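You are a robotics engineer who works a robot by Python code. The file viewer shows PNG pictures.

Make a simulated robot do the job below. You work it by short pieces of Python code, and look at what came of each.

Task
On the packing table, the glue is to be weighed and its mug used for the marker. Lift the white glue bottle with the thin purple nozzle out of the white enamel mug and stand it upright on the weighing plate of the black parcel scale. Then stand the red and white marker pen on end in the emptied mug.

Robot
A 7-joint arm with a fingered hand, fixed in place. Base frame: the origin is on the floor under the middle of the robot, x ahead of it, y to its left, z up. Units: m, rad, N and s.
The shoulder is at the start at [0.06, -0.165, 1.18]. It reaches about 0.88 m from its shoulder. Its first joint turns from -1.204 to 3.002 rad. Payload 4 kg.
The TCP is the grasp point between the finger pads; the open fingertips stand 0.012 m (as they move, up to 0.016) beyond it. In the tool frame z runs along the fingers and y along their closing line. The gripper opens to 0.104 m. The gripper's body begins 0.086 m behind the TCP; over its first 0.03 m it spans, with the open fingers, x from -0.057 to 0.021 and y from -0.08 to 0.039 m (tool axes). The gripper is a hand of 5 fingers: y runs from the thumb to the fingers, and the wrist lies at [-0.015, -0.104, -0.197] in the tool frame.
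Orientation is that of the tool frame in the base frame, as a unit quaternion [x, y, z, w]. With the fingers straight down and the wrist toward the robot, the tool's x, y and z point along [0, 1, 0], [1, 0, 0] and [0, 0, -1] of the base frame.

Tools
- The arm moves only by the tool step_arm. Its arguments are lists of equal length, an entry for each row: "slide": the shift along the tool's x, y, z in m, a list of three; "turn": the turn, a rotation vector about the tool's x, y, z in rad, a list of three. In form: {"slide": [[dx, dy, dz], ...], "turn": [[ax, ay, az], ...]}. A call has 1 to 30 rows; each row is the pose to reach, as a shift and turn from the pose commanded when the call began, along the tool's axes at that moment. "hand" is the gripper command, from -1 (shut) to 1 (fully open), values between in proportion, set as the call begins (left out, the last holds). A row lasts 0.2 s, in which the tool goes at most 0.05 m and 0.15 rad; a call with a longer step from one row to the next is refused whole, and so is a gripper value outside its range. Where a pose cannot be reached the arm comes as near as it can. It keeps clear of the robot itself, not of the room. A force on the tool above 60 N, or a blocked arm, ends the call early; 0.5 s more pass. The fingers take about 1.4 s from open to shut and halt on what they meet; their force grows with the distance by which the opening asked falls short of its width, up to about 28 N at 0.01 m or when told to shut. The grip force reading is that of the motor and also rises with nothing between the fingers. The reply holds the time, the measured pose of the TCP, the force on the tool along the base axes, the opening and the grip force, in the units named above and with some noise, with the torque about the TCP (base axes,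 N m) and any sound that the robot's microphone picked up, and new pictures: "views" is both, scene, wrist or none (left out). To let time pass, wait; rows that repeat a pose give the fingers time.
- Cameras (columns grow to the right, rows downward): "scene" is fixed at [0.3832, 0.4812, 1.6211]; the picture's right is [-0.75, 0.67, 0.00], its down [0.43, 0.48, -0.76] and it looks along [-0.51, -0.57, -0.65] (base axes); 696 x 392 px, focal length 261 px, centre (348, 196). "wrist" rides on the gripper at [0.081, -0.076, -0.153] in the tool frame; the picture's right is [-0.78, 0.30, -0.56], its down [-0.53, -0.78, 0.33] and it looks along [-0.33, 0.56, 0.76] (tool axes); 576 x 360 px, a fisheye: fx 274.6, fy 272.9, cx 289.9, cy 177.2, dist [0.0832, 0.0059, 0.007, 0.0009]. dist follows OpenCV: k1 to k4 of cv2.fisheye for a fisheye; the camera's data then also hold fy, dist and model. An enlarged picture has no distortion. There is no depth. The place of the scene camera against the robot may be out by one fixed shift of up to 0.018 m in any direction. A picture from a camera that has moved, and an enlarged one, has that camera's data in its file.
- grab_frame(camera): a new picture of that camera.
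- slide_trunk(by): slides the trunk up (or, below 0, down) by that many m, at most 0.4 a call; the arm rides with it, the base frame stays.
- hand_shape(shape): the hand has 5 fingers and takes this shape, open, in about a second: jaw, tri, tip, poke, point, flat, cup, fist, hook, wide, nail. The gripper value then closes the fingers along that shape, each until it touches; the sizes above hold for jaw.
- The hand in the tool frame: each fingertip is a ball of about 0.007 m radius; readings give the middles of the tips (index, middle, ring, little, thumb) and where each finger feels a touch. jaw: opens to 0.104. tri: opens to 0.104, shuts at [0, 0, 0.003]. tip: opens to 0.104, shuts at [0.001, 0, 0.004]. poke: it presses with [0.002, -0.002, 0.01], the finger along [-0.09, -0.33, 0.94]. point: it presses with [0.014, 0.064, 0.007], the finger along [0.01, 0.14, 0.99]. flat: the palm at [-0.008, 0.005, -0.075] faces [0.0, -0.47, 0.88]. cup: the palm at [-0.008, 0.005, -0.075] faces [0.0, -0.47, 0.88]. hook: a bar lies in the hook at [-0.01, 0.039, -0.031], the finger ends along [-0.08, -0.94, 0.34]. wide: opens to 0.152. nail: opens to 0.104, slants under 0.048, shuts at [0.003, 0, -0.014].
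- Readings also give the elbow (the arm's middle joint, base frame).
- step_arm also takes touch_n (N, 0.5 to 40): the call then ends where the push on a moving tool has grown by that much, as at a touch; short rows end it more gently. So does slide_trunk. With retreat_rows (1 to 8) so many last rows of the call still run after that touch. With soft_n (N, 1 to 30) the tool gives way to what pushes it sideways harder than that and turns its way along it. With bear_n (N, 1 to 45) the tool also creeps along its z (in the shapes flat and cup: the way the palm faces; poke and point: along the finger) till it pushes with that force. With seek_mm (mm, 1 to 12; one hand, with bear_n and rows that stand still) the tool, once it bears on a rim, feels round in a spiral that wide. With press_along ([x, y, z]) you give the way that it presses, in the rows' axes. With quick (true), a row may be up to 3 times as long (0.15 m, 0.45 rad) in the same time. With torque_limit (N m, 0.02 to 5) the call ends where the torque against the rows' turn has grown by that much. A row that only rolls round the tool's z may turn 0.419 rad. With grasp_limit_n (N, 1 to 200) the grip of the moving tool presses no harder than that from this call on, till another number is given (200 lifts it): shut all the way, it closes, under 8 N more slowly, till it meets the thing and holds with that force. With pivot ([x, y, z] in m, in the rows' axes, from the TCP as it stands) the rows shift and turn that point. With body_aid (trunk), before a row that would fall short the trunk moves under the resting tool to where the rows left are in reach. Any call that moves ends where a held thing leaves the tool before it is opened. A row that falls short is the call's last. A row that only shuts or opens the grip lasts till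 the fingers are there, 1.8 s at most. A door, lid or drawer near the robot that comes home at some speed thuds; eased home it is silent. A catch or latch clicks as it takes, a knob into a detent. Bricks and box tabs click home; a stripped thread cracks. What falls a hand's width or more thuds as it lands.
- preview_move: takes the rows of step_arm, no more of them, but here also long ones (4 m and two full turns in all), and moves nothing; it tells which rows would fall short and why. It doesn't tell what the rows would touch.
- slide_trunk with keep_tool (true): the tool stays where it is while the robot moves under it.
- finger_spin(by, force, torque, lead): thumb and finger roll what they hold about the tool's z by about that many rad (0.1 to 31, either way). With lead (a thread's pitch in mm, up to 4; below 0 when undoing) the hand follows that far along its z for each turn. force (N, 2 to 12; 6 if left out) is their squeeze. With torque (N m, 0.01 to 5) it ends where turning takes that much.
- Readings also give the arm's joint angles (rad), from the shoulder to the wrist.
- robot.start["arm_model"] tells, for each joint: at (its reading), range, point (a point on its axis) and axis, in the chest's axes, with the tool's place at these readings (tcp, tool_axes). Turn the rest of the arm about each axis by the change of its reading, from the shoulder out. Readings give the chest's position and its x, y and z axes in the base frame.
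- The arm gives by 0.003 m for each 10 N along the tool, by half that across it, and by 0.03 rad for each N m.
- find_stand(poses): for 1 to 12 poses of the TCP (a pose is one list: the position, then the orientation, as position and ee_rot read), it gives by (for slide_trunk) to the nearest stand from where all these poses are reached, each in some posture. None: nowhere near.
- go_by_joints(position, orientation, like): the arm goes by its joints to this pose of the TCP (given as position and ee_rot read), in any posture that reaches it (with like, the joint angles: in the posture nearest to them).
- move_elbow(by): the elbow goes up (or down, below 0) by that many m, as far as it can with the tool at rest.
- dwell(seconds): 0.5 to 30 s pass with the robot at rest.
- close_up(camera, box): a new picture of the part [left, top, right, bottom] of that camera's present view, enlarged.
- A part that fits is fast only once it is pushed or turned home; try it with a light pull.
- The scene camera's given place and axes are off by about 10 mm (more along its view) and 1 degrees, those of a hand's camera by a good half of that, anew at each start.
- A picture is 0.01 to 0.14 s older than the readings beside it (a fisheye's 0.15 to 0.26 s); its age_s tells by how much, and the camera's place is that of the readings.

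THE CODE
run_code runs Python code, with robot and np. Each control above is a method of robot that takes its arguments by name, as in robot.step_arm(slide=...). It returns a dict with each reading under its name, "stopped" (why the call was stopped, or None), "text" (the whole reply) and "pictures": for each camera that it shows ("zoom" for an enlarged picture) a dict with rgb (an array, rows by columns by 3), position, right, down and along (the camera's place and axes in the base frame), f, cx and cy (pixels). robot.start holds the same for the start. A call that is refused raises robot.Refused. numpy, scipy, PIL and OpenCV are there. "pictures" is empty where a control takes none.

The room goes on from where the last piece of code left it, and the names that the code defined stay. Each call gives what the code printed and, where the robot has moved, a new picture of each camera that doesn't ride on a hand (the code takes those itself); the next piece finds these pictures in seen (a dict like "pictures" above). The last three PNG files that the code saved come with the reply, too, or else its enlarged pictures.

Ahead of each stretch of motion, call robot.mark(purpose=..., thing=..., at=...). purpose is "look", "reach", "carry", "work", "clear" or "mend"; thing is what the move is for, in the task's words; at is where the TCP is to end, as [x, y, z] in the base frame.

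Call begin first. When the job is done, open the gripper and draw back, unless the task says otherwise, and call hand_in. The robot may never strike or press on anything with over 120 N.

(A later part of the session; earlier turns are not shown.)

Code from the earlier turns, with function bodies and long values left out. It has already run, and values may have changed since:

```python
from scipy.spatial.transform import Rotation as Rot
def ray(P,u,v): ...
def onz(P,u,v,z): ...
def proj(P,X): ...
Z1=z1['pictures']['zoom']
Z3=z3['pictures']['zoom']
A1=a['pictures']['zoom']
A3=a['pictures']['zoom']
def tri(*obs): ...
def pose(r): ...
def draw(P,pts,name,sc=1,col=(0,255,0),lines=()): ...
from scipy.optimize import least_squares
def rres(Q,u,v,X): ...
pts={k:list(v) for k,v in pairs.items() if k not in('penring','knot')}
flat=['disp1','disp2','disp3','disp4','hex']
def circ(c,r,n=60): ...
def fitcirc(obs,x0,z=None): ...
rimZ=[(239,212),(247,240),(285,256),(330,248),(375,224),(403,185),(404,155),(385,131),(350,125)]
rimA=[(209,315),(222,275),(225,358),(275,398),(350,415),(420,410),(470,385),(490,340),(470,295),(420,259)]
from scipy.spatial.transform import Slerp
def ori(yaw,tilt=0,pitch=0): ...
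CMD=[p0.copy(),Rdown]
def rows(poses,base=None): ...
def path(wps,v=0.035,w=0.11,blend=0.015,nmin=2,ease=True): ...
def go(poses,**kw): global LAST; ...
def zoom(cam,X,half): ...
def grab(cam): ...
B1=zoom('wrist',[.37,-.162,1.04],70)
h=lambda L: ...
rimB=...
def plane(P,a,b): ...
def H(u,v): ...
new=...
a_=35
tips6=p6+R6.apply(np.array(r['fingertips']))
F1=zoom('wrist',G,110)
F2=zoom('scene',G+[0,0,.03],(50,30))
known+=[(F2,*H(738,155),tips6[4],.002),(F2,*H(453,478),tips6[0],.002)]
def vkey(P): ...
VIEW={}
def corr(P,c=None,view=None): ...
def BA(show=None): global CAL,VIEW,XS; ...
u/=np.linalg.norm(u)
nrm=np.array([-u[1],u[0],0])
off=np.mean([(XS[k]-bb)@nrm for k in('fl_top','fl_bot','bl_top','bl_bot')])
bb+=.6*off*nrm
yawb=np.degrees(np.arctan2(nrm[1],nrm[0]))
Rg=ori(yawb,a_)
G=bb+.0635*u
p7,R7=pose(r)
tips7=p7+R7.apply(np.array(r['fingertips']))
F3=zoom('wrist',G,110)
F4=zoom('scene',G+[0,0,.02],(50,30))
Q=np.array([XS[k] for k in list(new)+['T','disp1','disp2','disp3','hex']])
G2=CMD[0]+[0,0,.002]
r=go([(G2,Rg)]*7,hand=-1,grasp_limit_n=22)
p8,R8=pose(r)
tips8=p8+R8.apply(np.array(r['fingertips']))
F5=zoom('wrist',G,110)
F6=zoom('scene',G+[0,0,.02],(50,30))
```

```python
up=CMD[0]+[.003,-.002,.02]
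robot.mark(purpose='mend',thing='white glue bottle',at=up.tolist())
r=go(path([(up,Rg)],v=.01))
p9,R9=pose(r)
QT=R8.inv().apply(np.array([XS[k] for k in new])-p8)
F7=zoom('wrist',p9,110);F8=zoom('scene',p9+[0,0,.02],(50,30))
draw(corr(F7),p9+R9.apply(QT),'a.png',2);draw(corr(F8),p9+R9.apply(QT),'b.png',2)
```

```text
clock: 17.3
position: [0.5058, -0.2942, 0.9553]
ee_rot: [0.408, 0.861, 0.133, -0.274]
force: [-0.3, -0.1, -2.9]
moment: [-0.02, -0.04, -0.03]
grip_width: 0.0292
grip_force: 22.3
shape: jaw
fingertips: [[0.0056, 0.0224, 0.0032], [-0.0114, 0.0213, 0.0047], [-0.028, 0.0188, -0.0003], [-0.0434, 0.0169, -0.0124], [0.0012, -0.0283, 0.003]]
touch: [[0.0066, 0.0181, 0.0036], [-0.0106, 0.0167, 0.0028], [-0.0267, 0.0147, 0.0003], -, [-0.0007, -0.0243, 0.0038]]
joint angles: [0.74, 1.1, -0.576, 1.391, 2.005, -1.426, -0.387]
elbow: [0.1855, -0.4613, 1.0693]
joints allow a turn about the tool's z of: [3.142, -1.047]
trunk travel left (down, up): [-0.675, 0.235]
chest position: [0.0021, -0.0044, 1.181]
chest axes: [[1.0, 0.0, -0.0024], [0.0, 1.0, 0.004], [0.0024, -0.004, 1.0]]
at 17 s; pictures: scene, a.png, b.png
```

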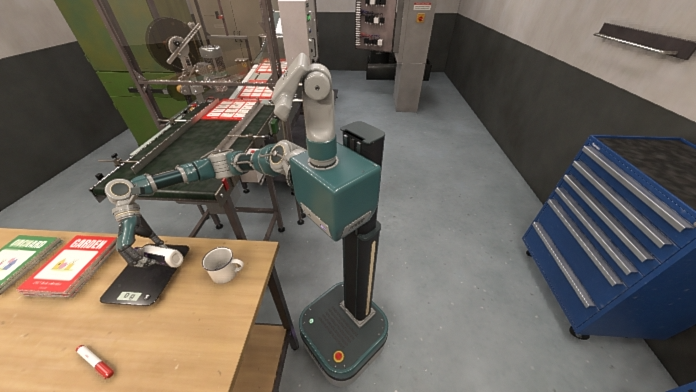

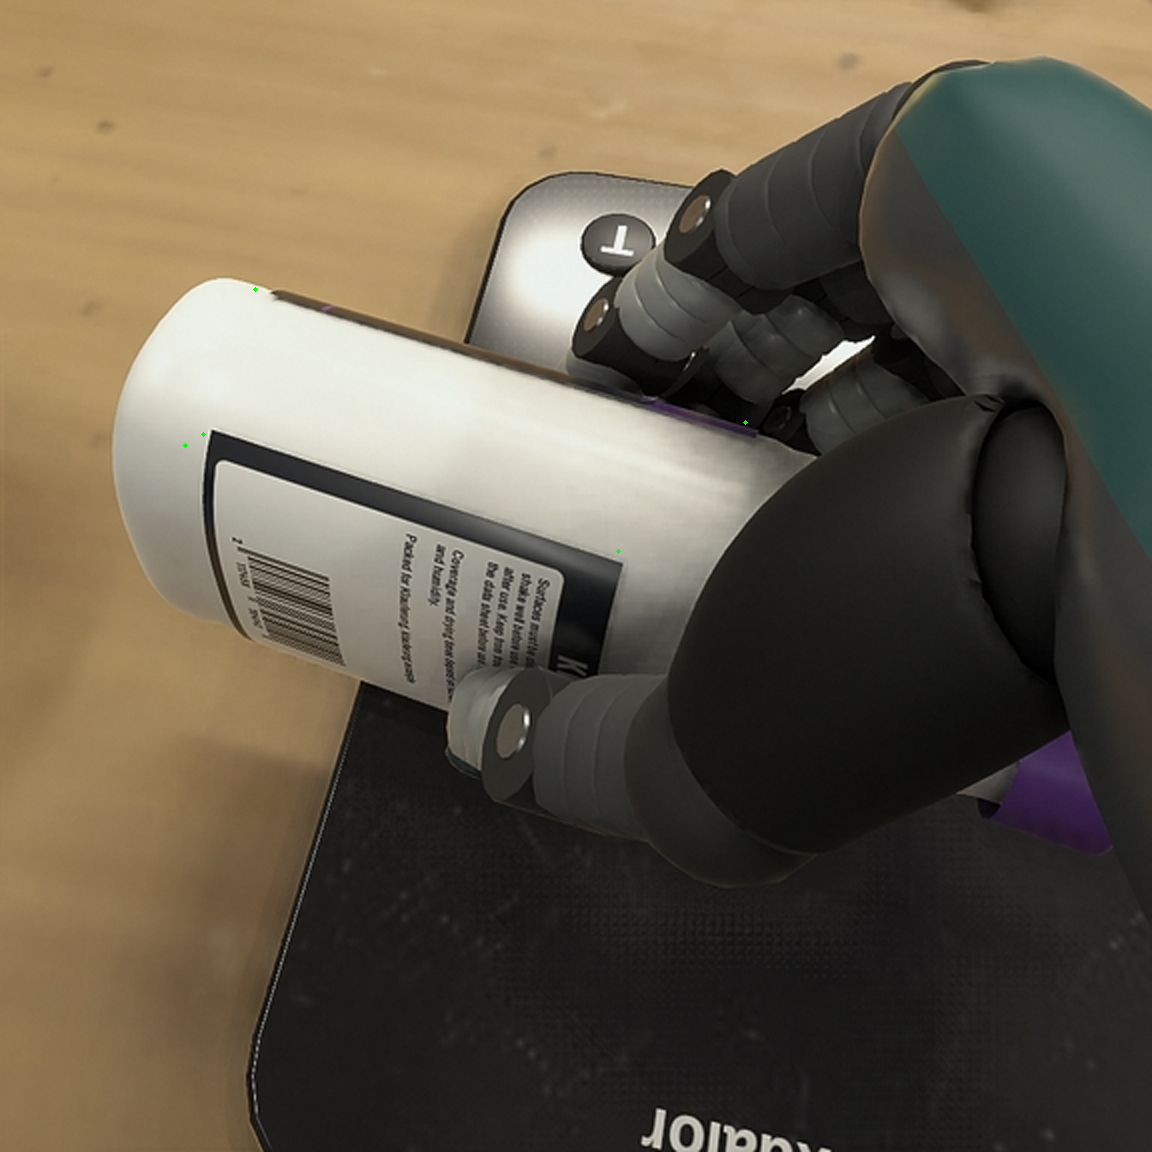

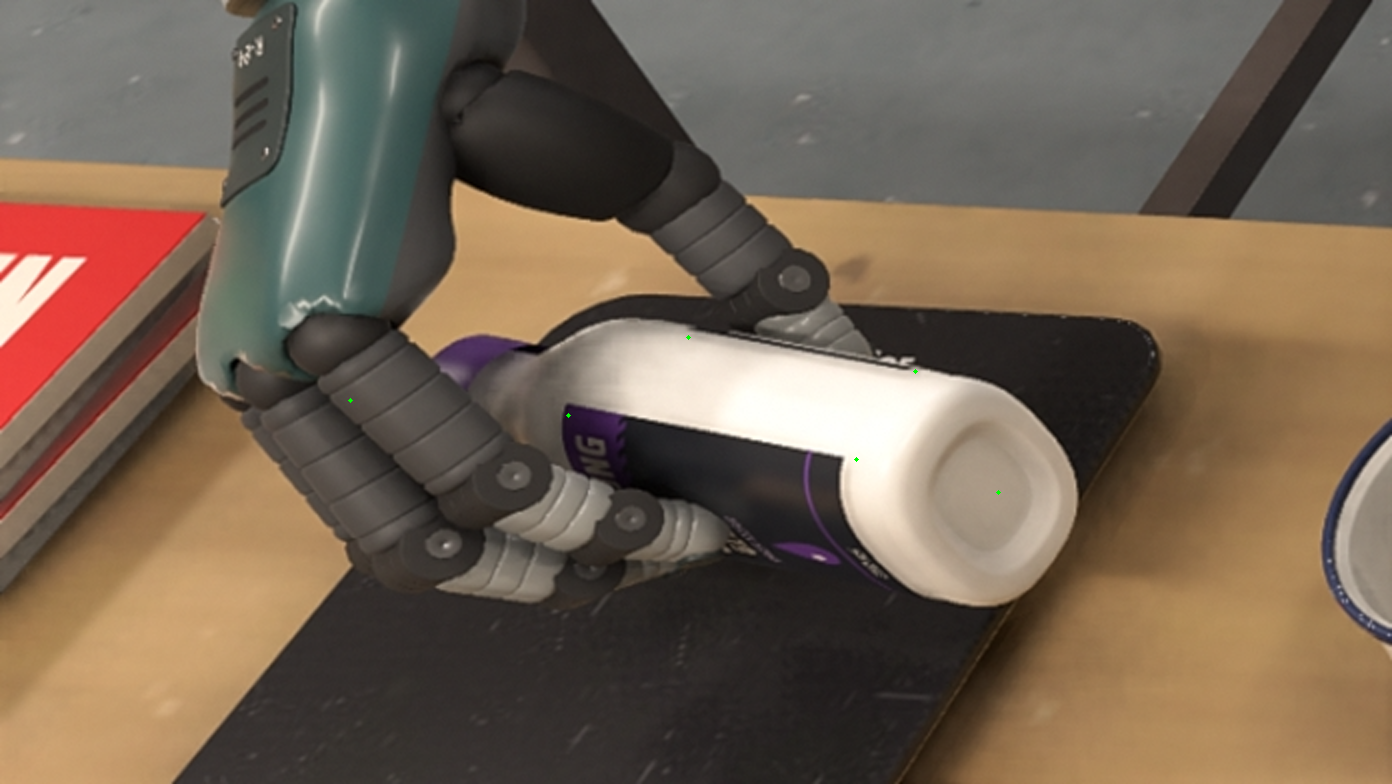

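```python
ft=tri((corr(F7),*H(756,438)),(corr(F8),*H(568,405)));fb=tri((corr(F7),*H(272,295)),(corr(F8),*H(846,458)))
print(ft,fb);d=ft[0]-fb[0];d/=np.linalg.norm(d);print(d,np.degrees(np.arctan2(d[1],d[0])),np.degrees(np.arctan2(u[1],u[0])))
# edge-line method
n1=plane(F7,H(211,431),H(622,563));n1b=plane(F7,H(272,295),H(756,438));n2=plane(F8,H(568,405),H(846,458))
for a,b in((n1,n2),(n1b,n2)):
    e=np.cross(a,b);e/=np.linalg.norm(e)*np.sign(e@u);print(e,np.degrees(np.arctan2(e[1],e[0])))
# same method before grip
n1=plane(F3,H(226,443),H(647,563));n1b=plane(F3,H(280,303),H(776,434));n2=plane(F4,H(569,412),H(850,455))
for a,b in((n1,n2),(n1b,n2)):
    e=np.cross(a,b);e/=np.linalg.norm(e)*np.sign(e@u);print('before',e,np.degrees(np.arctan2(e[1],e[0])))
```

```text
(array([ 0.52831096, -0.30566001,  0.98069998]), [np.float64(6.137067810448264e-05), np.float64(6.137067810456325e-05)]) (array([ 0.48331859, -0.24579521,  0.98048397]), [np.float64(2.6987515835465543e-05), np.float64(2.6987515835463676e-05)])
[ 0.6007985 -0.7993953  0.0028845] -53.07271349559406 -51.16411168523812
[ 0.60202448 -0.79844917  0.00674169] -52.98399008587283
[ 0.60092798 -0.79929186  0.00425192] -53.06322213964374
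before [ 0.62906334 -0.77735291  0.00132874] -51.01890751062519
before [ 0.62751164 -0.77860426 -0.00213058] -51.13312154455714
at 17 s; pictures: none, as the robot has not moved
```

```python
d=np.array([.6012,-.7991,.004]);d/=np.linalg.norm(d);dT=R9.inv().apply(d)
baseT=R8.inv().apply(bb-p8); baseT=np.array([0,-.002,0])+R8.inv().apply([0,0,-.004])-dT*((p8-bb)@u)
print(dT,baseT)
Rp=ori(55,a_-90);v_=Rp.apply(dT);Rp=Rot.from_rotvec(np.cross(v_,[0,0,1]))*Rp;print(Rp.apply(dT))
plate=np.array([.549,-.314,.8985]);Pp=plate-Rp.apply(baseT);print(Pp)
sl=Slerp([0,1],Rot.concatenate([CMD[1],Rp]));wp=[]
for s in np.linspace(0,1,7)[1:]:
    R=sl(s);dz=R.apply(dT)[2];low=-R.apply(baseT)[2]+.032*np.sqrt(max(0,1-dz*dz))
    q=CMD[0]+(Pp-CMD[0])*s;q[2]=.8985+low+(.02 if s<.99 else .015);wp.append((q,R))
pp=path(wp,v=.02,w=.095,blend=.006);print(len(pp),np.array([p for p,_ in pp])[::3].round(3))
pv=robot.preview_move(**rows(pp));print(pv['text'][:200])
if 'every row' in pv['text']:
    robot.mark(purpose='carry',thing='white glue bottle',at=Pp.tolist())
    r=go(pp)
    p10,R10=pose(r)
    G1=zoom('wrist',p10,130);G2_=zoom('scene',p10+[0,0,.0],(60,40))
    ln=[np.array([p10+R10.apply(baseT),p10+R10.apply(baseT)+[0,0,.1766]])]
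    draw(corr(G1),None,'a.png',2,lines=ln);draw(corr(G2_),None,'b.png',2,lines=ln)
```

```text
[-0.81151468 -0.03897607 -0.5830307 ] [0.05084922 0.0005319  0.04145769]
[-8.97286143e-06 -6.93991067e-06  1.00000000e+00]
[ 0.54688108 -0.3100513   0.96395673]
19 [[ 0.506 -0.295  0.957]
 [ 0.513 -0.297  0.971]
 [ 0.52  -0.3    0.984]
 [ 0.527 -0.303  0.991]
 [ 0.535 -0.305  0.993]
 [ 0.542 -0.308  0.987]
 [ 0.547 -0.31   0.979]]
every row is in reach
fingertips at the last pose, as now bent (base frame): [[0.56, -0.293, 0.97], [0.568, -0.299, 0.984], [0.573, -0.304, 1.0], [0.571, -0.305, 1.019], [0.533, -0.336, 0.977]]
clock: 21.6
position: [0.5477, -0.3114, 0.9784]
ee_rot: [0.26, 0.852, -0.151, 0.429]
force: [1.4, -0.3, -3.2]
moment: [-0.02, 0.0, 0.0]
grip_width: 0.0289
grip_force: 22.4
shape: jaw
fingertips: [[0.0065, 0.0212, 0.0045], [-0.0114, 0.0213, 0.0047], [-0.0284, 0.0194, 0.0002], [-0.0434, 0.0169, -0.0124], [-0.0003, -0.0295, 0.0028]]
touch: [[0.0066, 0.0184, 0.003], [-0.0099, 0.0171, 0.0039], [-0.0272, 0.0152, 0.0002], [-0.0413, 0.012, -0.0127], [-0.0004, -0.0244, 0.0042]]
joint angles: [0.468, 1.379, -0.613, 2.178, 0.56, -0.745, -0.243]
elbow: [0.109, -0.4971, 1.12]
joints allow a turn about the tool's z of: [4.887, -3.84]
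trunk travel left (down, up): [-0.675, 0.235]
chest position: [0.0013, -0.0042, 1.181]
chest axes: [[1.0, 0.0, -0.0018], [0.0, 1.0, 0.0038], [0.0018, -0.0038, 1.0]]
at 22 s; pictures: scene, a.png, b.png
```

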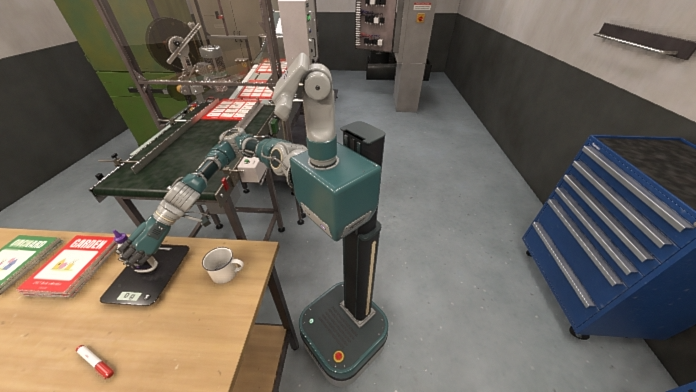

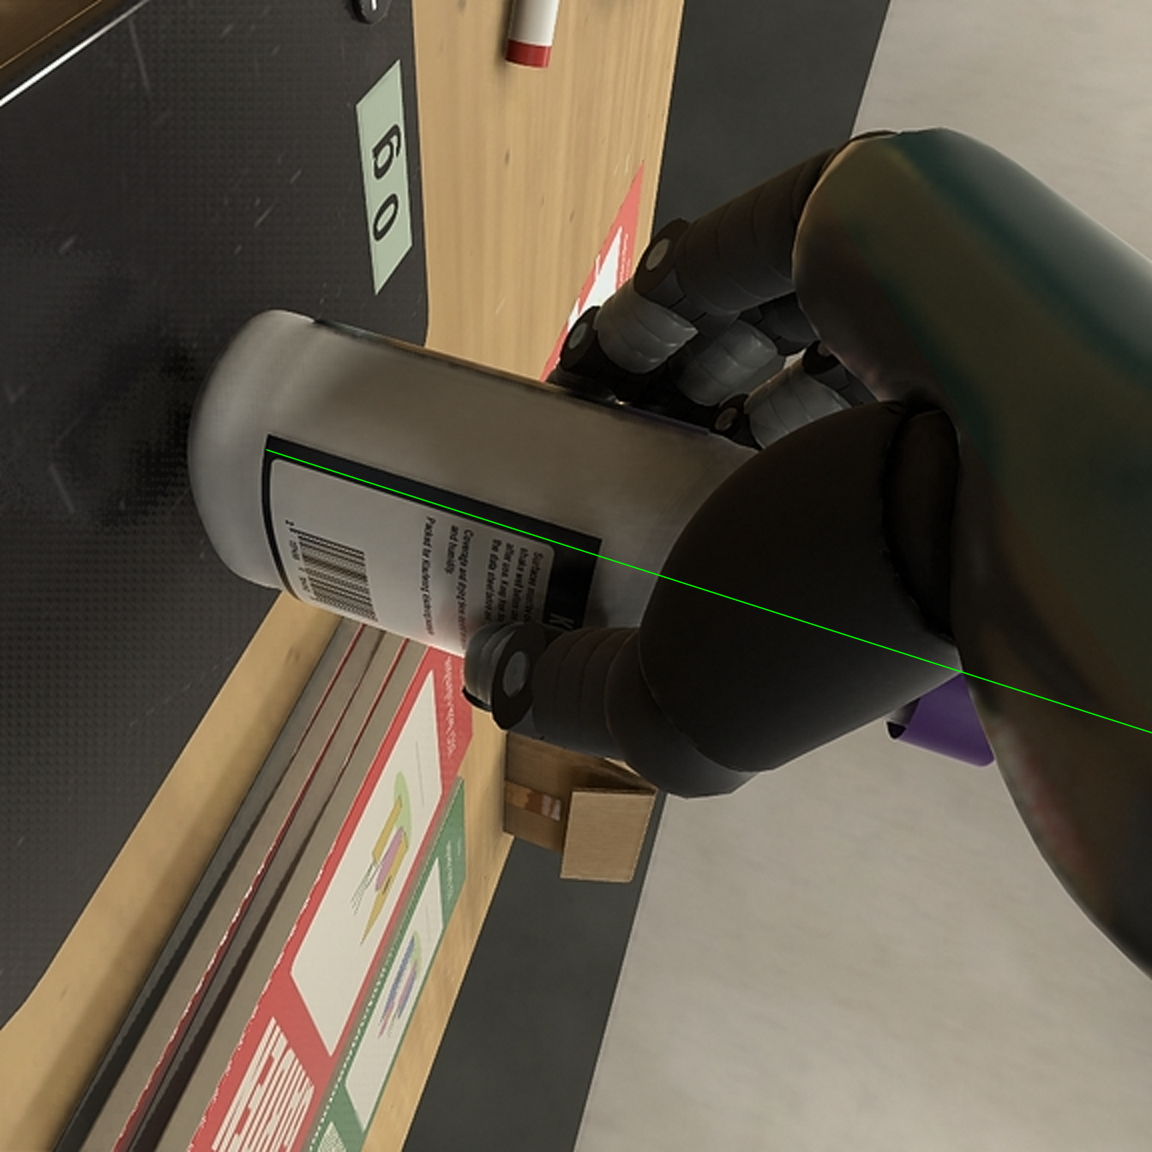

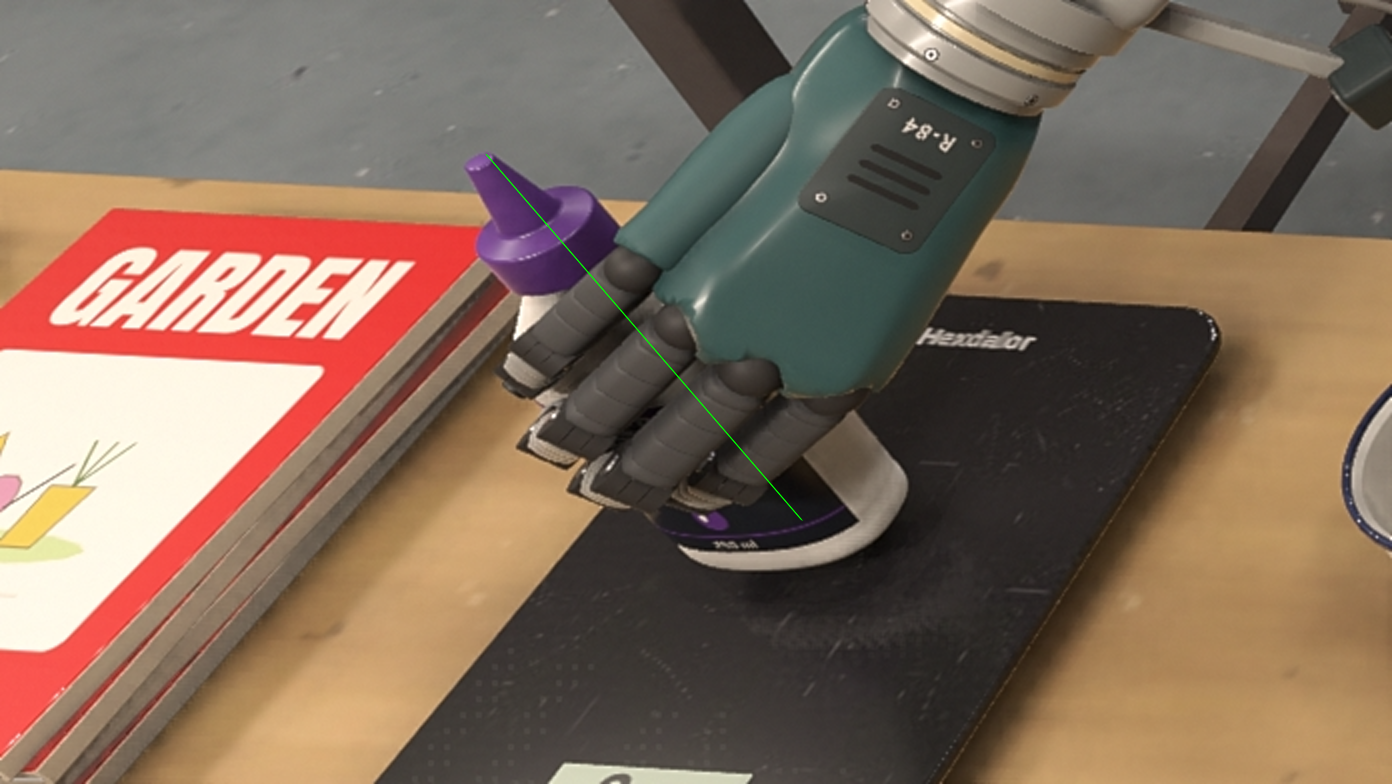

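```python
robot.mark(purpose='carry',thing='white glue bottle',at=Pp.tolist())
q=CMD[0].copy()
zs=[.004,.008,.011,.013,.0145,.016,.0175,.019,.0205]
r=go([(q-[0,0,z],Rp) for z in zs],touch_n=2.5)
p11,R11=pose(r)
G3=zoom('wrist',p11,130);G4=zoom('scene',p11+[0,0,-.02],(70,45))
draw(corr(G3),None,'a.png',2);draw(corr(G4),None,'b.png',2)
```

```text
clock: 23.4
position: [0.5473, -0.312, 0.9657]
ee_rot: [0.26, 0.852, -0.151, 0.429]
force: [-0.5, 1.2, -0.3]
moment: [0.04, -0.05, 0.0]
grip_width: 0.0289
grip_force: 22.3
shape: jaw
fingertips: [[0.0058, 0.0216, 0.0042], [-0.0114, 0.0213, 0.0047], [-0.0284, 0.0194, 0.0002], [-0.0428, 0.0178, -0.0129], [-0.0003, -0.0295, 0.0028]]
touch: [[0.007, 0.0173, 0.0048], [-0.01, 0.0168, 0.0044], [-0.0274, 0.0158, 0.0], [-0.0412, 0.0122, -0.0121], [-0.0015, -0.0239, 0.0027]]
joint angles: [0.438, 1.365, -0.621, 2.166, 0.513, -0.726, -0.22]
elbow: [0.1064, -0.4964, 1.1141]
joints allow a turn about the tool's z of: [4.363, -3.84]
trunk travel left (down, up): [-0.676, 0.234]
chest position: [0.0016, -0.0039, 1.1802]
chest axes: [[1.0, 0.0, -0.0015], [0.0, 1.0, 0.0036], [0.0015, -0.0036, 1.0]]
stopped in row 7: the force on the tool changed by as much as was asked; the commanded pose now lies on the row's line, as far along as the tool got
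at 23 s; pictures: scene, a.png, b.png
```

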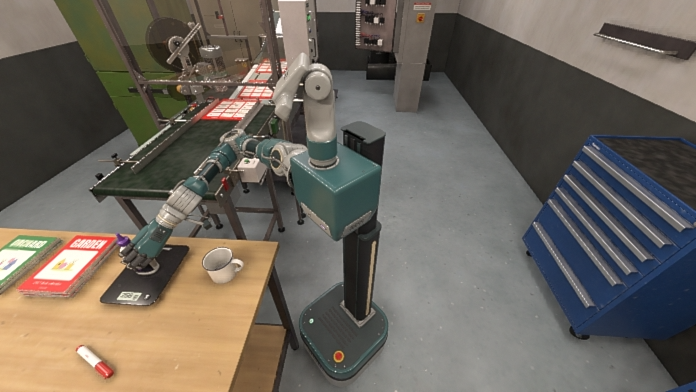

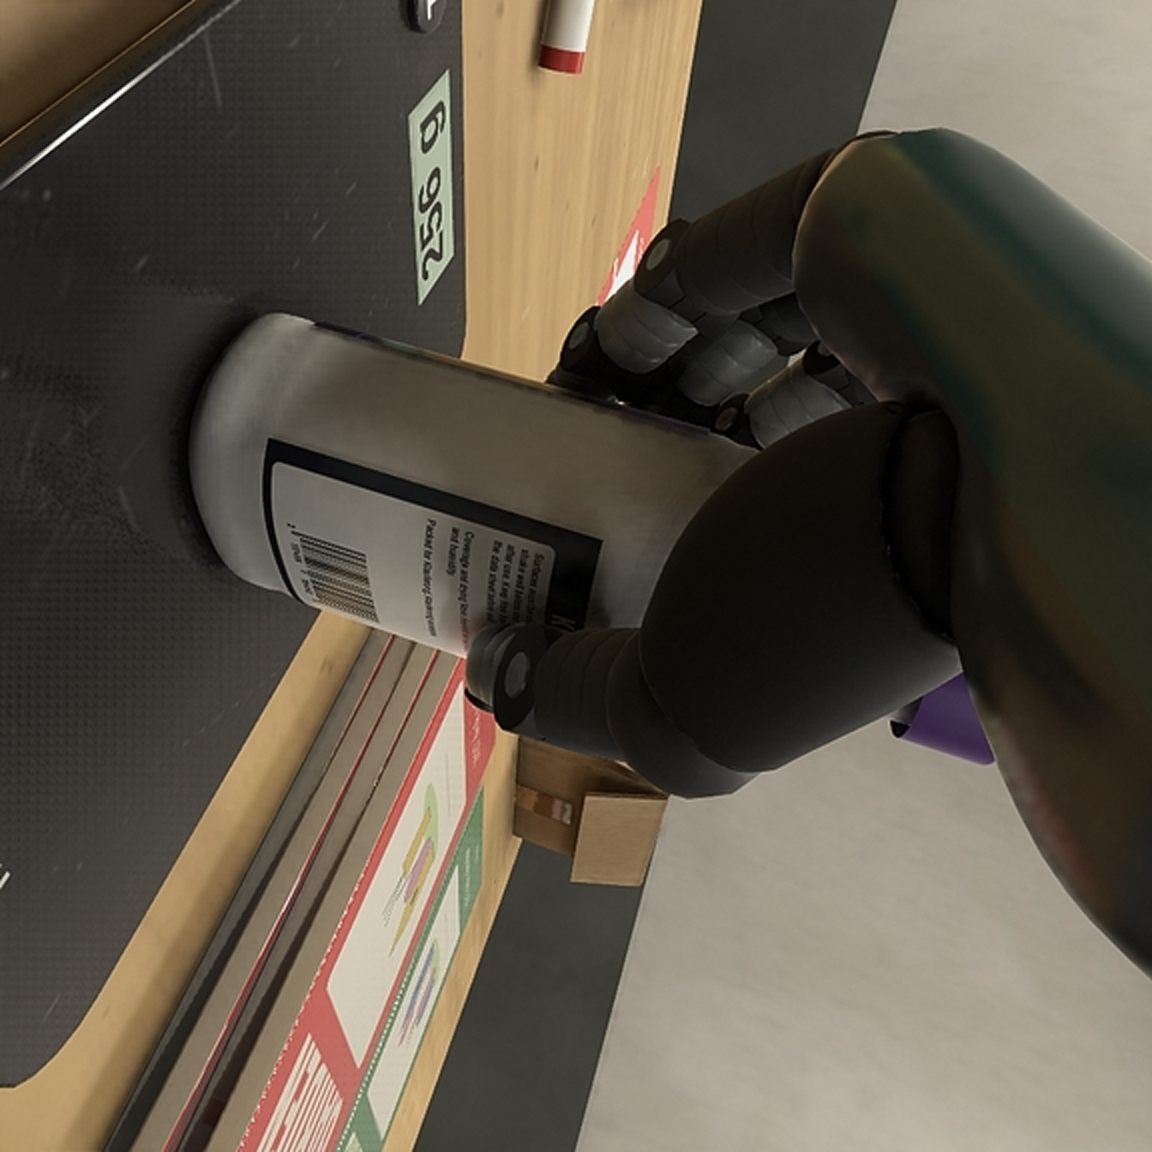

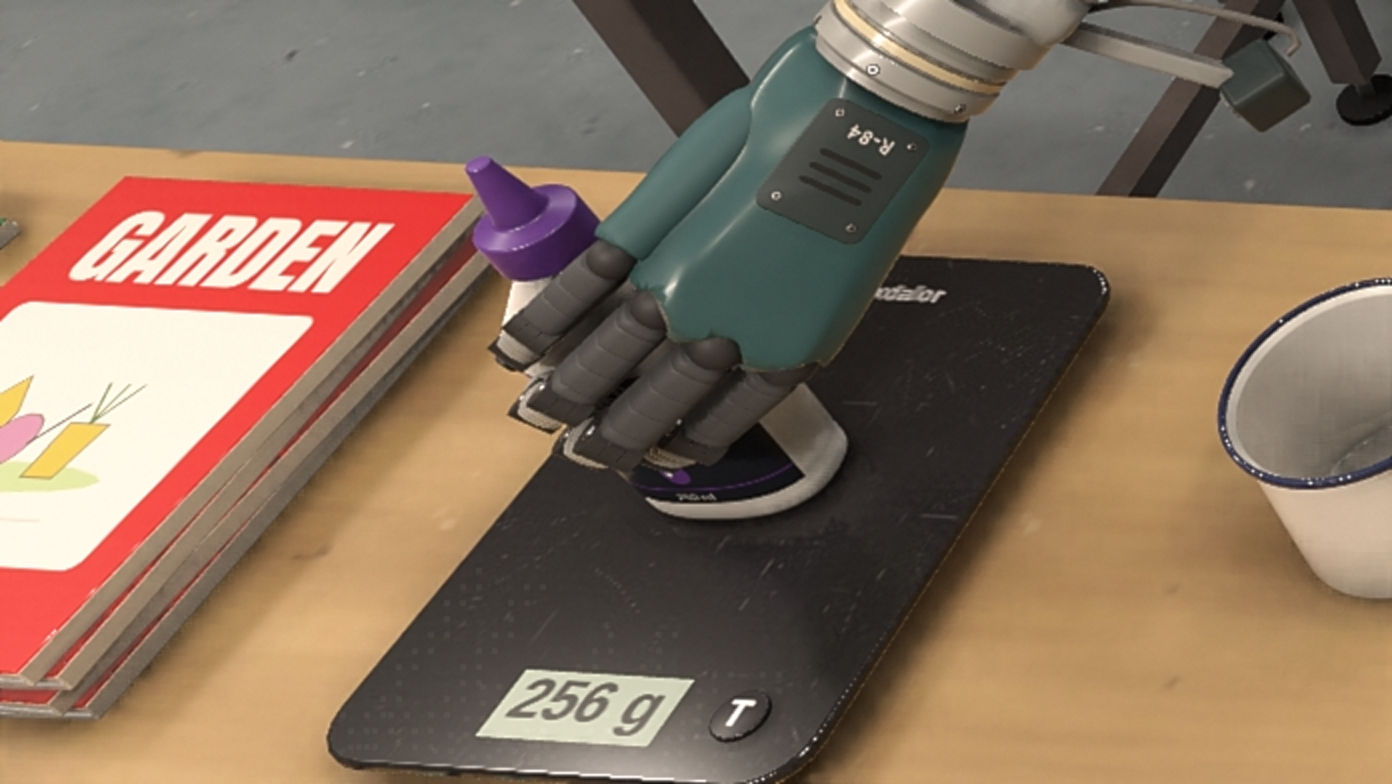

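```python
CMD[0]=np.array([q[0],q[1],.9652]);CMD[1]=Rp
back=CMD[0]+Rp.apply([0,0,-.085])
robot.mark(purpose='clear',thing='white glue bottle',at=back.tolist())
r=go([(CMD[0].copy(),Rp)]*5+path([(back,Rp)],v=.025),hand=0.7)
p12,R12=pose(r)
G5=zoom('wrist',plate+[0,0,.08],130);G6=zoom('scene',plate+[0,0,.04],(70,45));G7=zoom('wrist',[.715,-.115,.887],50)
draw(corr(G5),None,'a.png',2);draw(corr(G6),None,'b.png',2);draw(corr(G7),[XS['penlogo']],'c.png',2)
```

```text
clock: 27.3
position: [0.4925, -0.272, 1.0131]
ee_rot: [0.259, 0.852, -0.151, 0.428]
force: [-0.1, -0.3, 0.2]
moment: [0.01, 0.0, 0.02]
grip_width: 0.088
grip_force: 0.1
shape: jaw
fingertips: [[0.0069, 0.0507, 0.0042], [-0.0114, 0.0502, 0.0041], [-0.0275, 0.0511, 0.001], [-0.0432, 0.0519, -0.0164], [0.0001, -0.053, 0.0022]]
joint angles: [0.459, 1.459, -0.56, 2.419, 0.541, -0.909, -0.093]
elbow: [0.0963, -0.5007, 1.1452]
joints allow a turn about the tool's z of: [3.491, -3.665]
trunk travel left (down, up): [-0.676, 0.234]
chest position: [0.0013, -0.0038, 1.1803]
chest axes: [[1.0, 0.0, -0.0013], [0.0, 1.0, 0.0035], [0.0013, -0.0035, 1.0]]
at 27 s; pictures: scene, a.png, b.png, c.png
```

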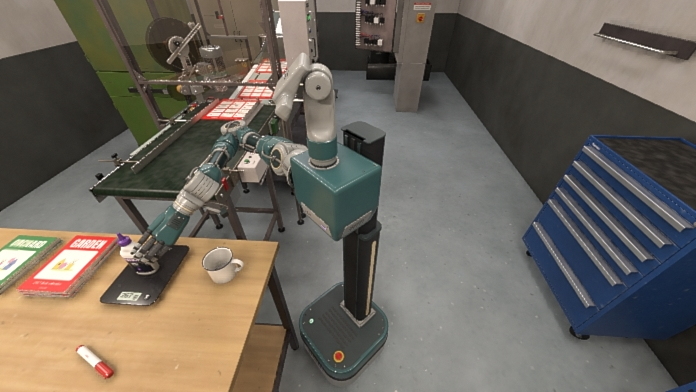

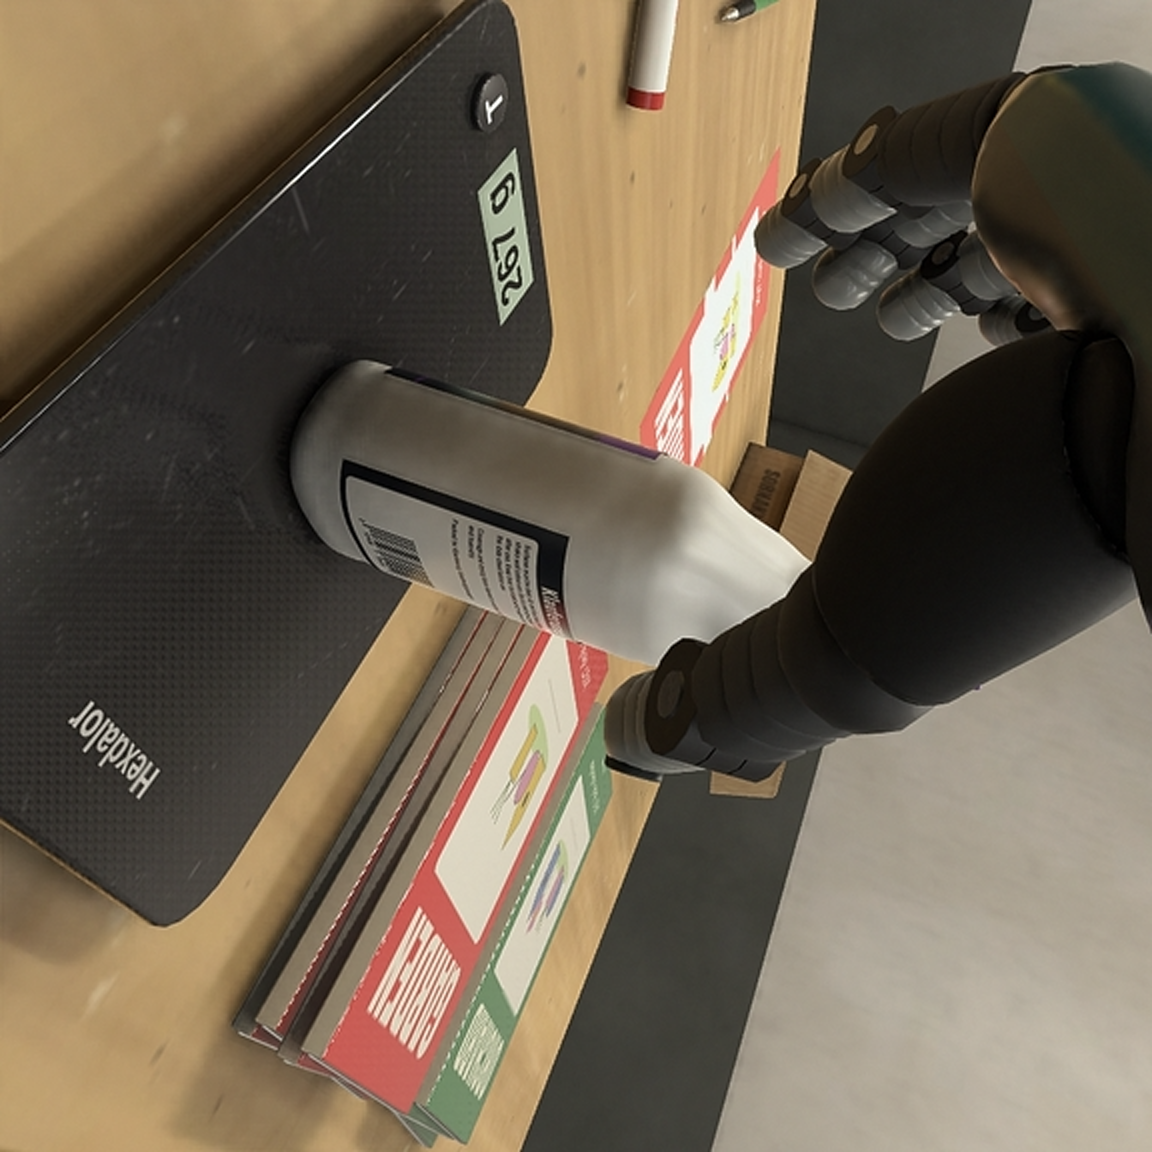

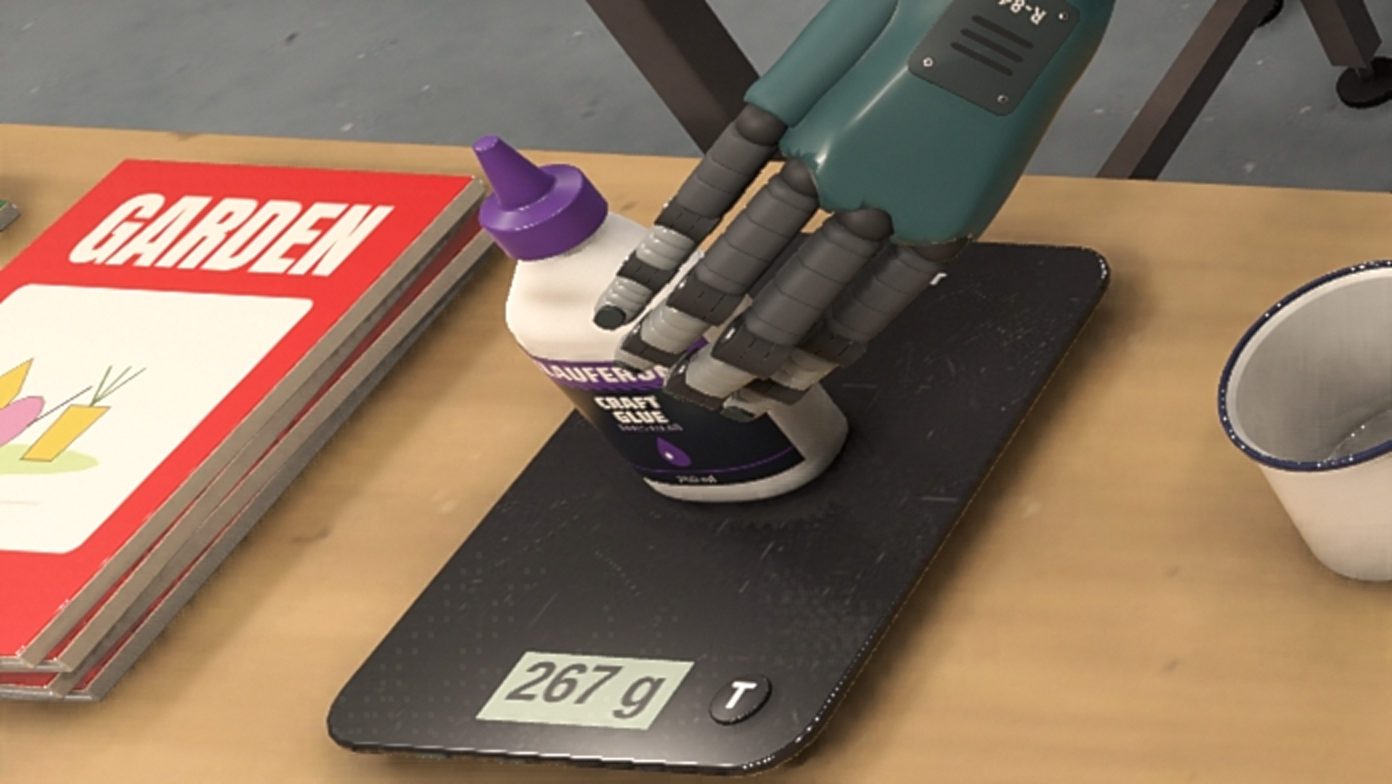

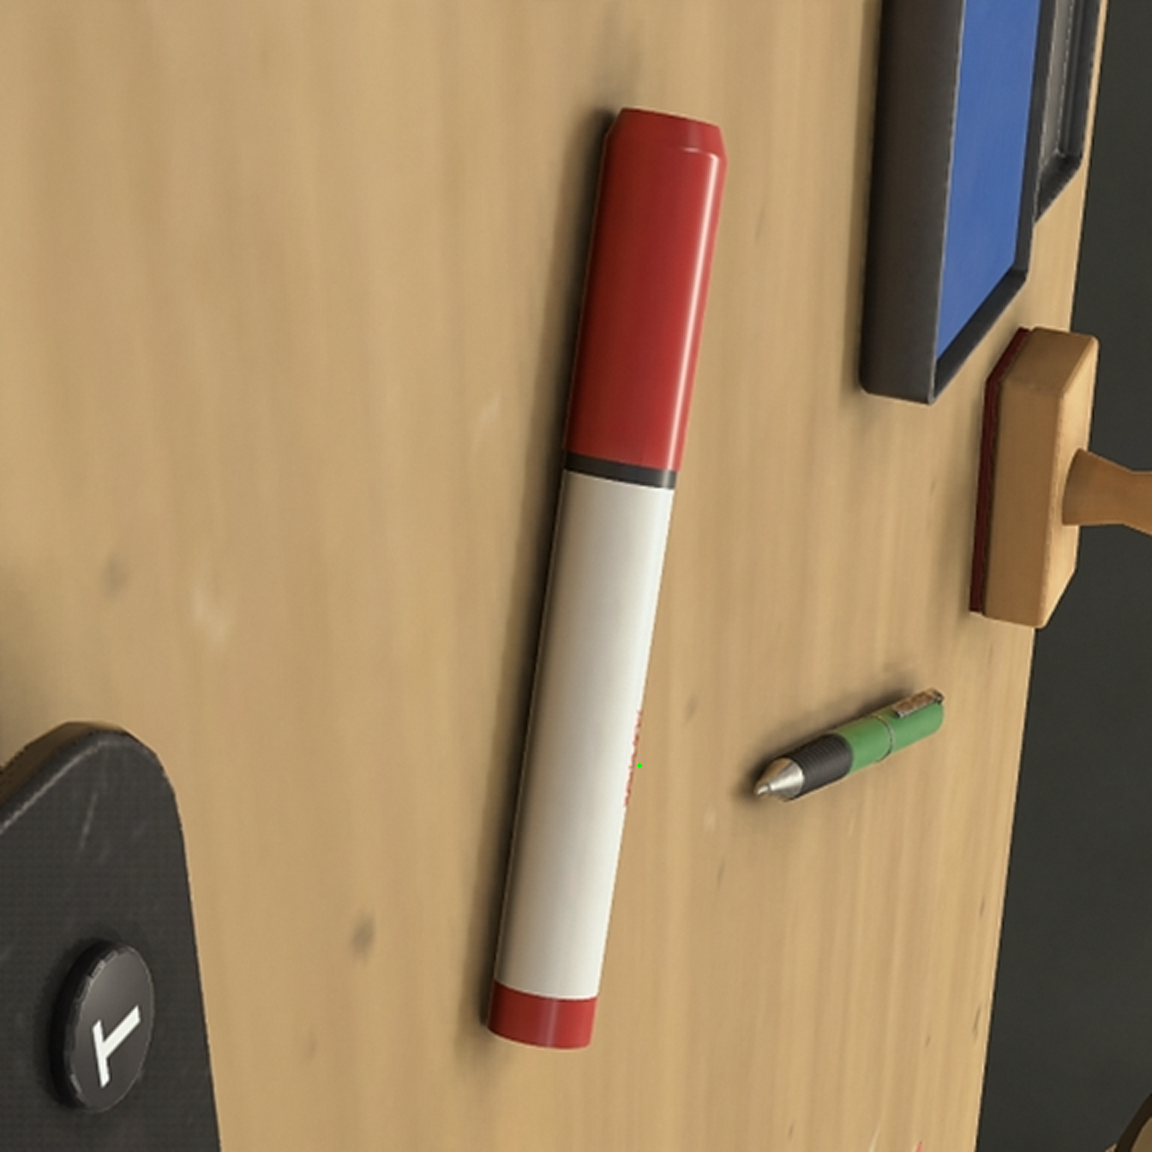

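```python
pts['T']+=[(G7,*H(116,1037))];pts['disp2']+=[(G5,*H(501,324))];pts['disp3']+=[(G5,*H(534,288))];pts['disp1']+=[(G5,*H(478,194))];pts['disp4']+=[(G5,*H(514,149))]
pts['k3']=[(G7,*H(362,935)),(A3,412,464),(Z3,408,19)]
pts['k4']=[(G7,*H(691,710)),(A3,403,203),(Z3,120,121)]
pts['gtip']=[(G7,*H(756,794)),(A3,461,163)]
pts['pring']=[(G7,*H(621,471)),(A3,256,259)]
pts['ptail']=[(G7,*H(540,1033)),(A3,492,373),(Z3,219,114)]
pts['pcap']=[(G7,*H(672,119)),(A3,111,186),(Z3,413,285)]
BA(show=['T','hex','penlogo','k3','k4','gtip','pring','ptail','pcap','knot','knot2','tip'])
pc,pt=XS['pcap'],XS['ptail'];print(np.linalg.norm(pc-pt),(pc-pt)/np.linalg.norm(pc-pt))
def width(P,a,b,X):
    Q=corr(P);return np.arccos(ray(Q,*a)[1]@ray(Q,*b)[1])*np.linalg.norm(X-Q['position'])
print('cap d',width(G7,H(584,290),H(706,305),(pc+XS['pring'])/2),'barrel',width(G7,H(527,735),H(634,750),(pt+XS['pring'])/2))
rim,e=fitcirc([(Z1,rimZ),(A1,rimA),(B1,rimB)],[.36,-.16,.96,.04]);print(rim,e)
print('ink pad corner',onz(corr(G7),*H(862,390),.879))
```

```text
cost 1065.2 CAL [-0.0177  0.0423  0.0148  0.0435 -0.0056  0.0188 -0.0009  0.0005 -0.0088
 -0.0226 -0.0131  0.0089]
[[ 0.0006 -0.002  -0.0003  0.0038 -0.0033 -0.0038]
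 [ 0.001   0.0001  0.0022 -0.0006 -0.     -0.0017]
 [ 0.0005  0.0014 -0.0015 -0.006   0.0064  0.0065]
 [ 0.0008  0.0001  0.0015  0.0016 -0.0012 -0.0014]
 [-0.0029  0.0004 -0.0021 -0.0003 -0.0026  0.0009]]
tip [ 0.3694 -0.1561  1.0572] sd [0.0009 0.0009 0.0011] [0.3, 0.8, 0.7, 0.4]
T [ 0.5653 -0.217   0.9072] sd [0.0012 0.001  0.0012] [1.4, 0.5, 0.3, 1.0, 1.9]
hex [ 0.4807 -0.3768  0.9067] sd [0.001  0.0009 0.0013] [2.3, 0.9, 0.7, 1.2]
penlogo [ 0.7104 -0.144   0.8999] sd [0.0017 0.0014 0.0016] [2.4, 2.4]
knot [ 0.3199 -0.2794  0.8918] sd [0.0009 0.0009 0.0015] [1.9, 0.9, 1.8]
knot2 [ 0.2986 -0.1455  0.8876] sd [0.001  0.0011 0.0017] [0.5, 0.7, 0.9]
k3 [ 0.6664 -0.1866  0.888 ] sd [0.0015 0.0012 0.0014] [3.0, 1.2, 2.7]
k4 [ 0.7207 -0.1446  0.9312] sd [0.0017 0.0014 0.0014] [19.8, 4.4, 18.7]
gtip [ 0.8015 -0.1279  0.9035] sd [0.0032 0.0019 0.002 ] [0.3, 0.3]
pring [ 0.6829 -0.1137  0.9051] sd [0.0026 0.0017 0.0019] [0.0, 0.0]
ptail [ 0.7241 -0.1862  0.8964] sd [0.0017 0.0013 0.0015] [4.2, 0.9, 3.8]
pcap [ 0.6772 -0.064   0.8963] sd [0.0016 0.0015 0.0014] [5.5, 1.8, 6.0]
[0.5, 0.6, 1.7, 1.8, 1.3, 3.2, 3.2, 2.9, 3.9, 4.0, 7.5, 7.6]
0.13088079342566067 [-0.35851804  0.93352218 -0.00107086]
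cap d 0.017181774905836843 barrel 0.016018828802985198
[ 0.36754057 -0.15812847  0.96089334  0.04258179] 0.0013228054597625924
ink pad corner [ 0.89262544 -0.01973622  0.879     ]
at 27 s; pictures: none, as the robot has not moved
```

```python
pts['k4']=pts['k4'][:2]
BA(show=['T','hex','penlogo','k3','k4','gtip','pring','ptail','pcap','knot','knot2','tip'])
pc,pt=XS['pcap'],XS['ptail'];print(np.linalg.norm(pc-pt),(pc-pt)/np.linalg.norm(pc-pt))
print('cap d',width(G7,H(584,290),H(706,305),(pc+XS['pring'])/2),'barrel',width(G7,H(527,735),H(634,750),(pt+XS['pring'])/2))
rim,e=fitcirc([(Z1,rimZ),(A1,rimA),(B1,rimB)],[.36,-.16,.96,.04]);print(rim,e)
print('ink pad corner',onz(corr(G7),*H(862,390),.879))
```

```text
cost 34.2 CAL [-0.004  -0.0005 -0.0047  0.0008 -0.0066 -0.0007  0.0005  0.0029 -0.0093
 -0.0014 -0.0155 -0.0009]
[[ 0.0004  0.     -0.0008  0.0008 -0.0009 -0.0002]
 [-0.0005  0.     -0.0004 -0.0012 -0.0004 -0.0001]
 [ 0.     -0.0004  0.0005 -0.0003  0.0006  0.0002]
 [ 0.001   0.0004  0.0013  0.0009  0.0004 -0.0002]
 [-0.0008  0.0001 -0.001  -0.0003 -0.0006  0.0003]]
tip [ 0.3678 -0.155   1.058 ] sd [0.0009 0.0009 0.0012] [0.3, 0.1, 0.5, 0.3]
T [ 0.5737 -0.2108  0.9005] sd [0.0012 0.001  0.0012] [0.3, 0.3, 0.2, 0.2, 0.4]
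hex [ 0.4887 -0.3753  0.8985] sd [0.0011 0.0009 0.0013] [0.2, 0.4, 0.9, 0.6]
penlogo [ 0.7232 -0.1344  0.8965] sd [0.0017 0.0014 0.0016] [0.3, 0.3]
knot [ 0.3226 -0.2787  0.8799] sd [0.0009 0.0009 0.0016] [0.2, 0.4, 0.6]
knot2 [ 0.2975 -0.1417  0.8778] sd [0.001  0.0011 0.0017] [0.4, 0.4, 0.0]
k3 [ 0.679  -0.178   0.8797] sd [0.0016 0.0012 0.0015] [0.5, 0.2, 0.6]
k4 [ 0.7967 -0.1046  0.8795] sd [0.0034 0.002  0.0022] [0.1, 0.1]
gtip [ 0.8364 -0.1073  0.884 ] sd [0.0036 0.0021 0.0022] [0.1, 0.1]
pring [ 0.7053 -0.0965  0.8887] sd [0.0028 0.0019 0.0021] [0.2, 0.2]
ptail [ 0.7389 -0.1766  0.8885] sd [0.0018 0.0013 0.0015] [0.4, 0.5, 0.6]
pcap [ 0.6882 -0.0519  0.8886] sd [0.0016 0.0015 0.0015] [0.7, 0.8, 0.2]
[0.7, 1.8, 0.7, 0.8, 0.3, 2.2, 1.0, 0.7, 2.0, 1.0, 0.4, 2.1]
0.1345723948833253 [-3.76650071e-01  9.26355558e-01  3.22645067e-04]
cap d 0.01808005636908979 barrel 0.016848256257864437
[ 0.36809217 -0.15504039  0.95696977  0.04344135] 0.0011103239913611562
ink pad corner [ 0.84986025 -0.02051614  0.879     ]
at 27 s; pictures: none, as the robot has not moved
```

```python
ap=(pc-pt);ap[2]=0;ap/=np.linalg.norm(ap);yawp=np.degrees(np.arctan2(-ap[0],ap[1]));an=18
Rk=ori(yawp,-an);K=pc-.020*ap;K[2]=.8927;print(yawp,K,Rk.apply([1,0,0]))
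preK=K+[-.006,-.004,.055]
w1=CMD[0]+[.045,.085,.0];Rw=Slerp([0,1],Rot.concatenate([CMD[1],Rk]))
pp=path([(w1,Rw(.3)),(preK+[-.04,-.025,.03],Rw(.9)),(preK,Rk)],v=.04,blend=.02)
HP=np.array([[0,-.06,.002],[0,-.06,-.04],[0,-.07,-.1],[-.05,-.07,-.11],[.006,.06,.003],[-.028,.06,0],[-.045,.057,-.019],[-.05,.03,-.08],[-.015,-.104,-.197],[-.015,-.06,-.14],[.081,-.076,-.153]])
def segd(X,c,z0,z1): return np.hypot(np.linalg.norm(X[:,:2]-c[:2],axis=1),np.maximum(0,X[:,2]-z1))
for p_,R_ in pp:
    X=p_+R_.apply(HP);print(p_.round(3),'bottle',segd(X,plate,0,1.075).round(2).min(),segd(X,plate,0,1.075).argmin(),'wrist',segd(X,plate,0,1.075)[8].round(2),'mug',segd(X,rim[:3],0,.957).min().round(2))
print(robot.preview_move(**rows(pp))['text'][:80])
for yw in (22,35):
    Rm_=ori(yw,90-an-12);f_=np.array([-np.sin(np.radians(yw)),np.cos(np.radians(yw)),0]);M=np.r_[rim[:2],.995]+.04*f_
    print(yw,robot.preview_move(**rows([(preK,Rk),(K,Rk),(K+[0,0,.08],Rk),(M+[0,0,.1],Rm_),(M,Rm_),(M+Rm_.apply([0,0,-.06])+[0,0,.04],Rm_)]))['text'][:200])
```

```text
22.126335300197056 [ 0.6957326  -0.07047603  0.8927    ] [-0.35821552  0.88101654 -0.30901699]
[ 0.496 -0.26   1.015] bottle 0.09 0 wrist 0.25 mug 0.12
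[ 0.509 -0.236  1.015] bottle 0.08 0 wrist 0.24 mug 0.11
[ 0.527 -0.203  1.014] bottle 0.09 0 wrist 0.24 mug 0.11
[ 0.547 -0.177  1.011] bottle 0.1 0 wrist 0.24 mug 0.12
[ 0.569 -0.159  1.004] bottle 0.12 0 wrist 0.23 mug 0.14
[ 0.592 -0.142  0.996] bottle 0.14 0 wrist 0.23 mug 0.17
[ 0.615 -0.125  0.989] bottle 0.16 0 wrist 0.23 mug 0.2
[ 0.638 -0.108  0.981] bottle 0.18 3 wrist 0.24 mug 0.22
[ 0.663 -0.091  0.967] bottle 0.19 3 wrist 0.24 mug 0.24
[ 0.683 -0.079  0.953] bottle 0.21 3 wrist 0.25 mug 0.26
[ 0.69  -0.074  0.948] bottle 0.22 3 wrist 0.25 mug 0.27
every row is in reach
fingertips at the last pose, as now bent (base frame): [[0
22 every row is in reach
fingertips at the last pose, as now bent (base frame): [[0.418, -0.142, 1.069], [0.421, -0.15, 1.054], [0.426, -0.16, 1.041], [0.435, -0.181, 1.036], [0.323, -0.185, 1.064]]
35 every row is in reach
fingertips at the last pose, as now bent (base frame): [[0.414, -0.132, 1.069], [0.419, -0.139, 1.054], [0.425, -0.148, 1.041], [0.439, -0.165, 1.036], [0.331, -0.195, 1.064]]
at 27 s; pictures: scene
```

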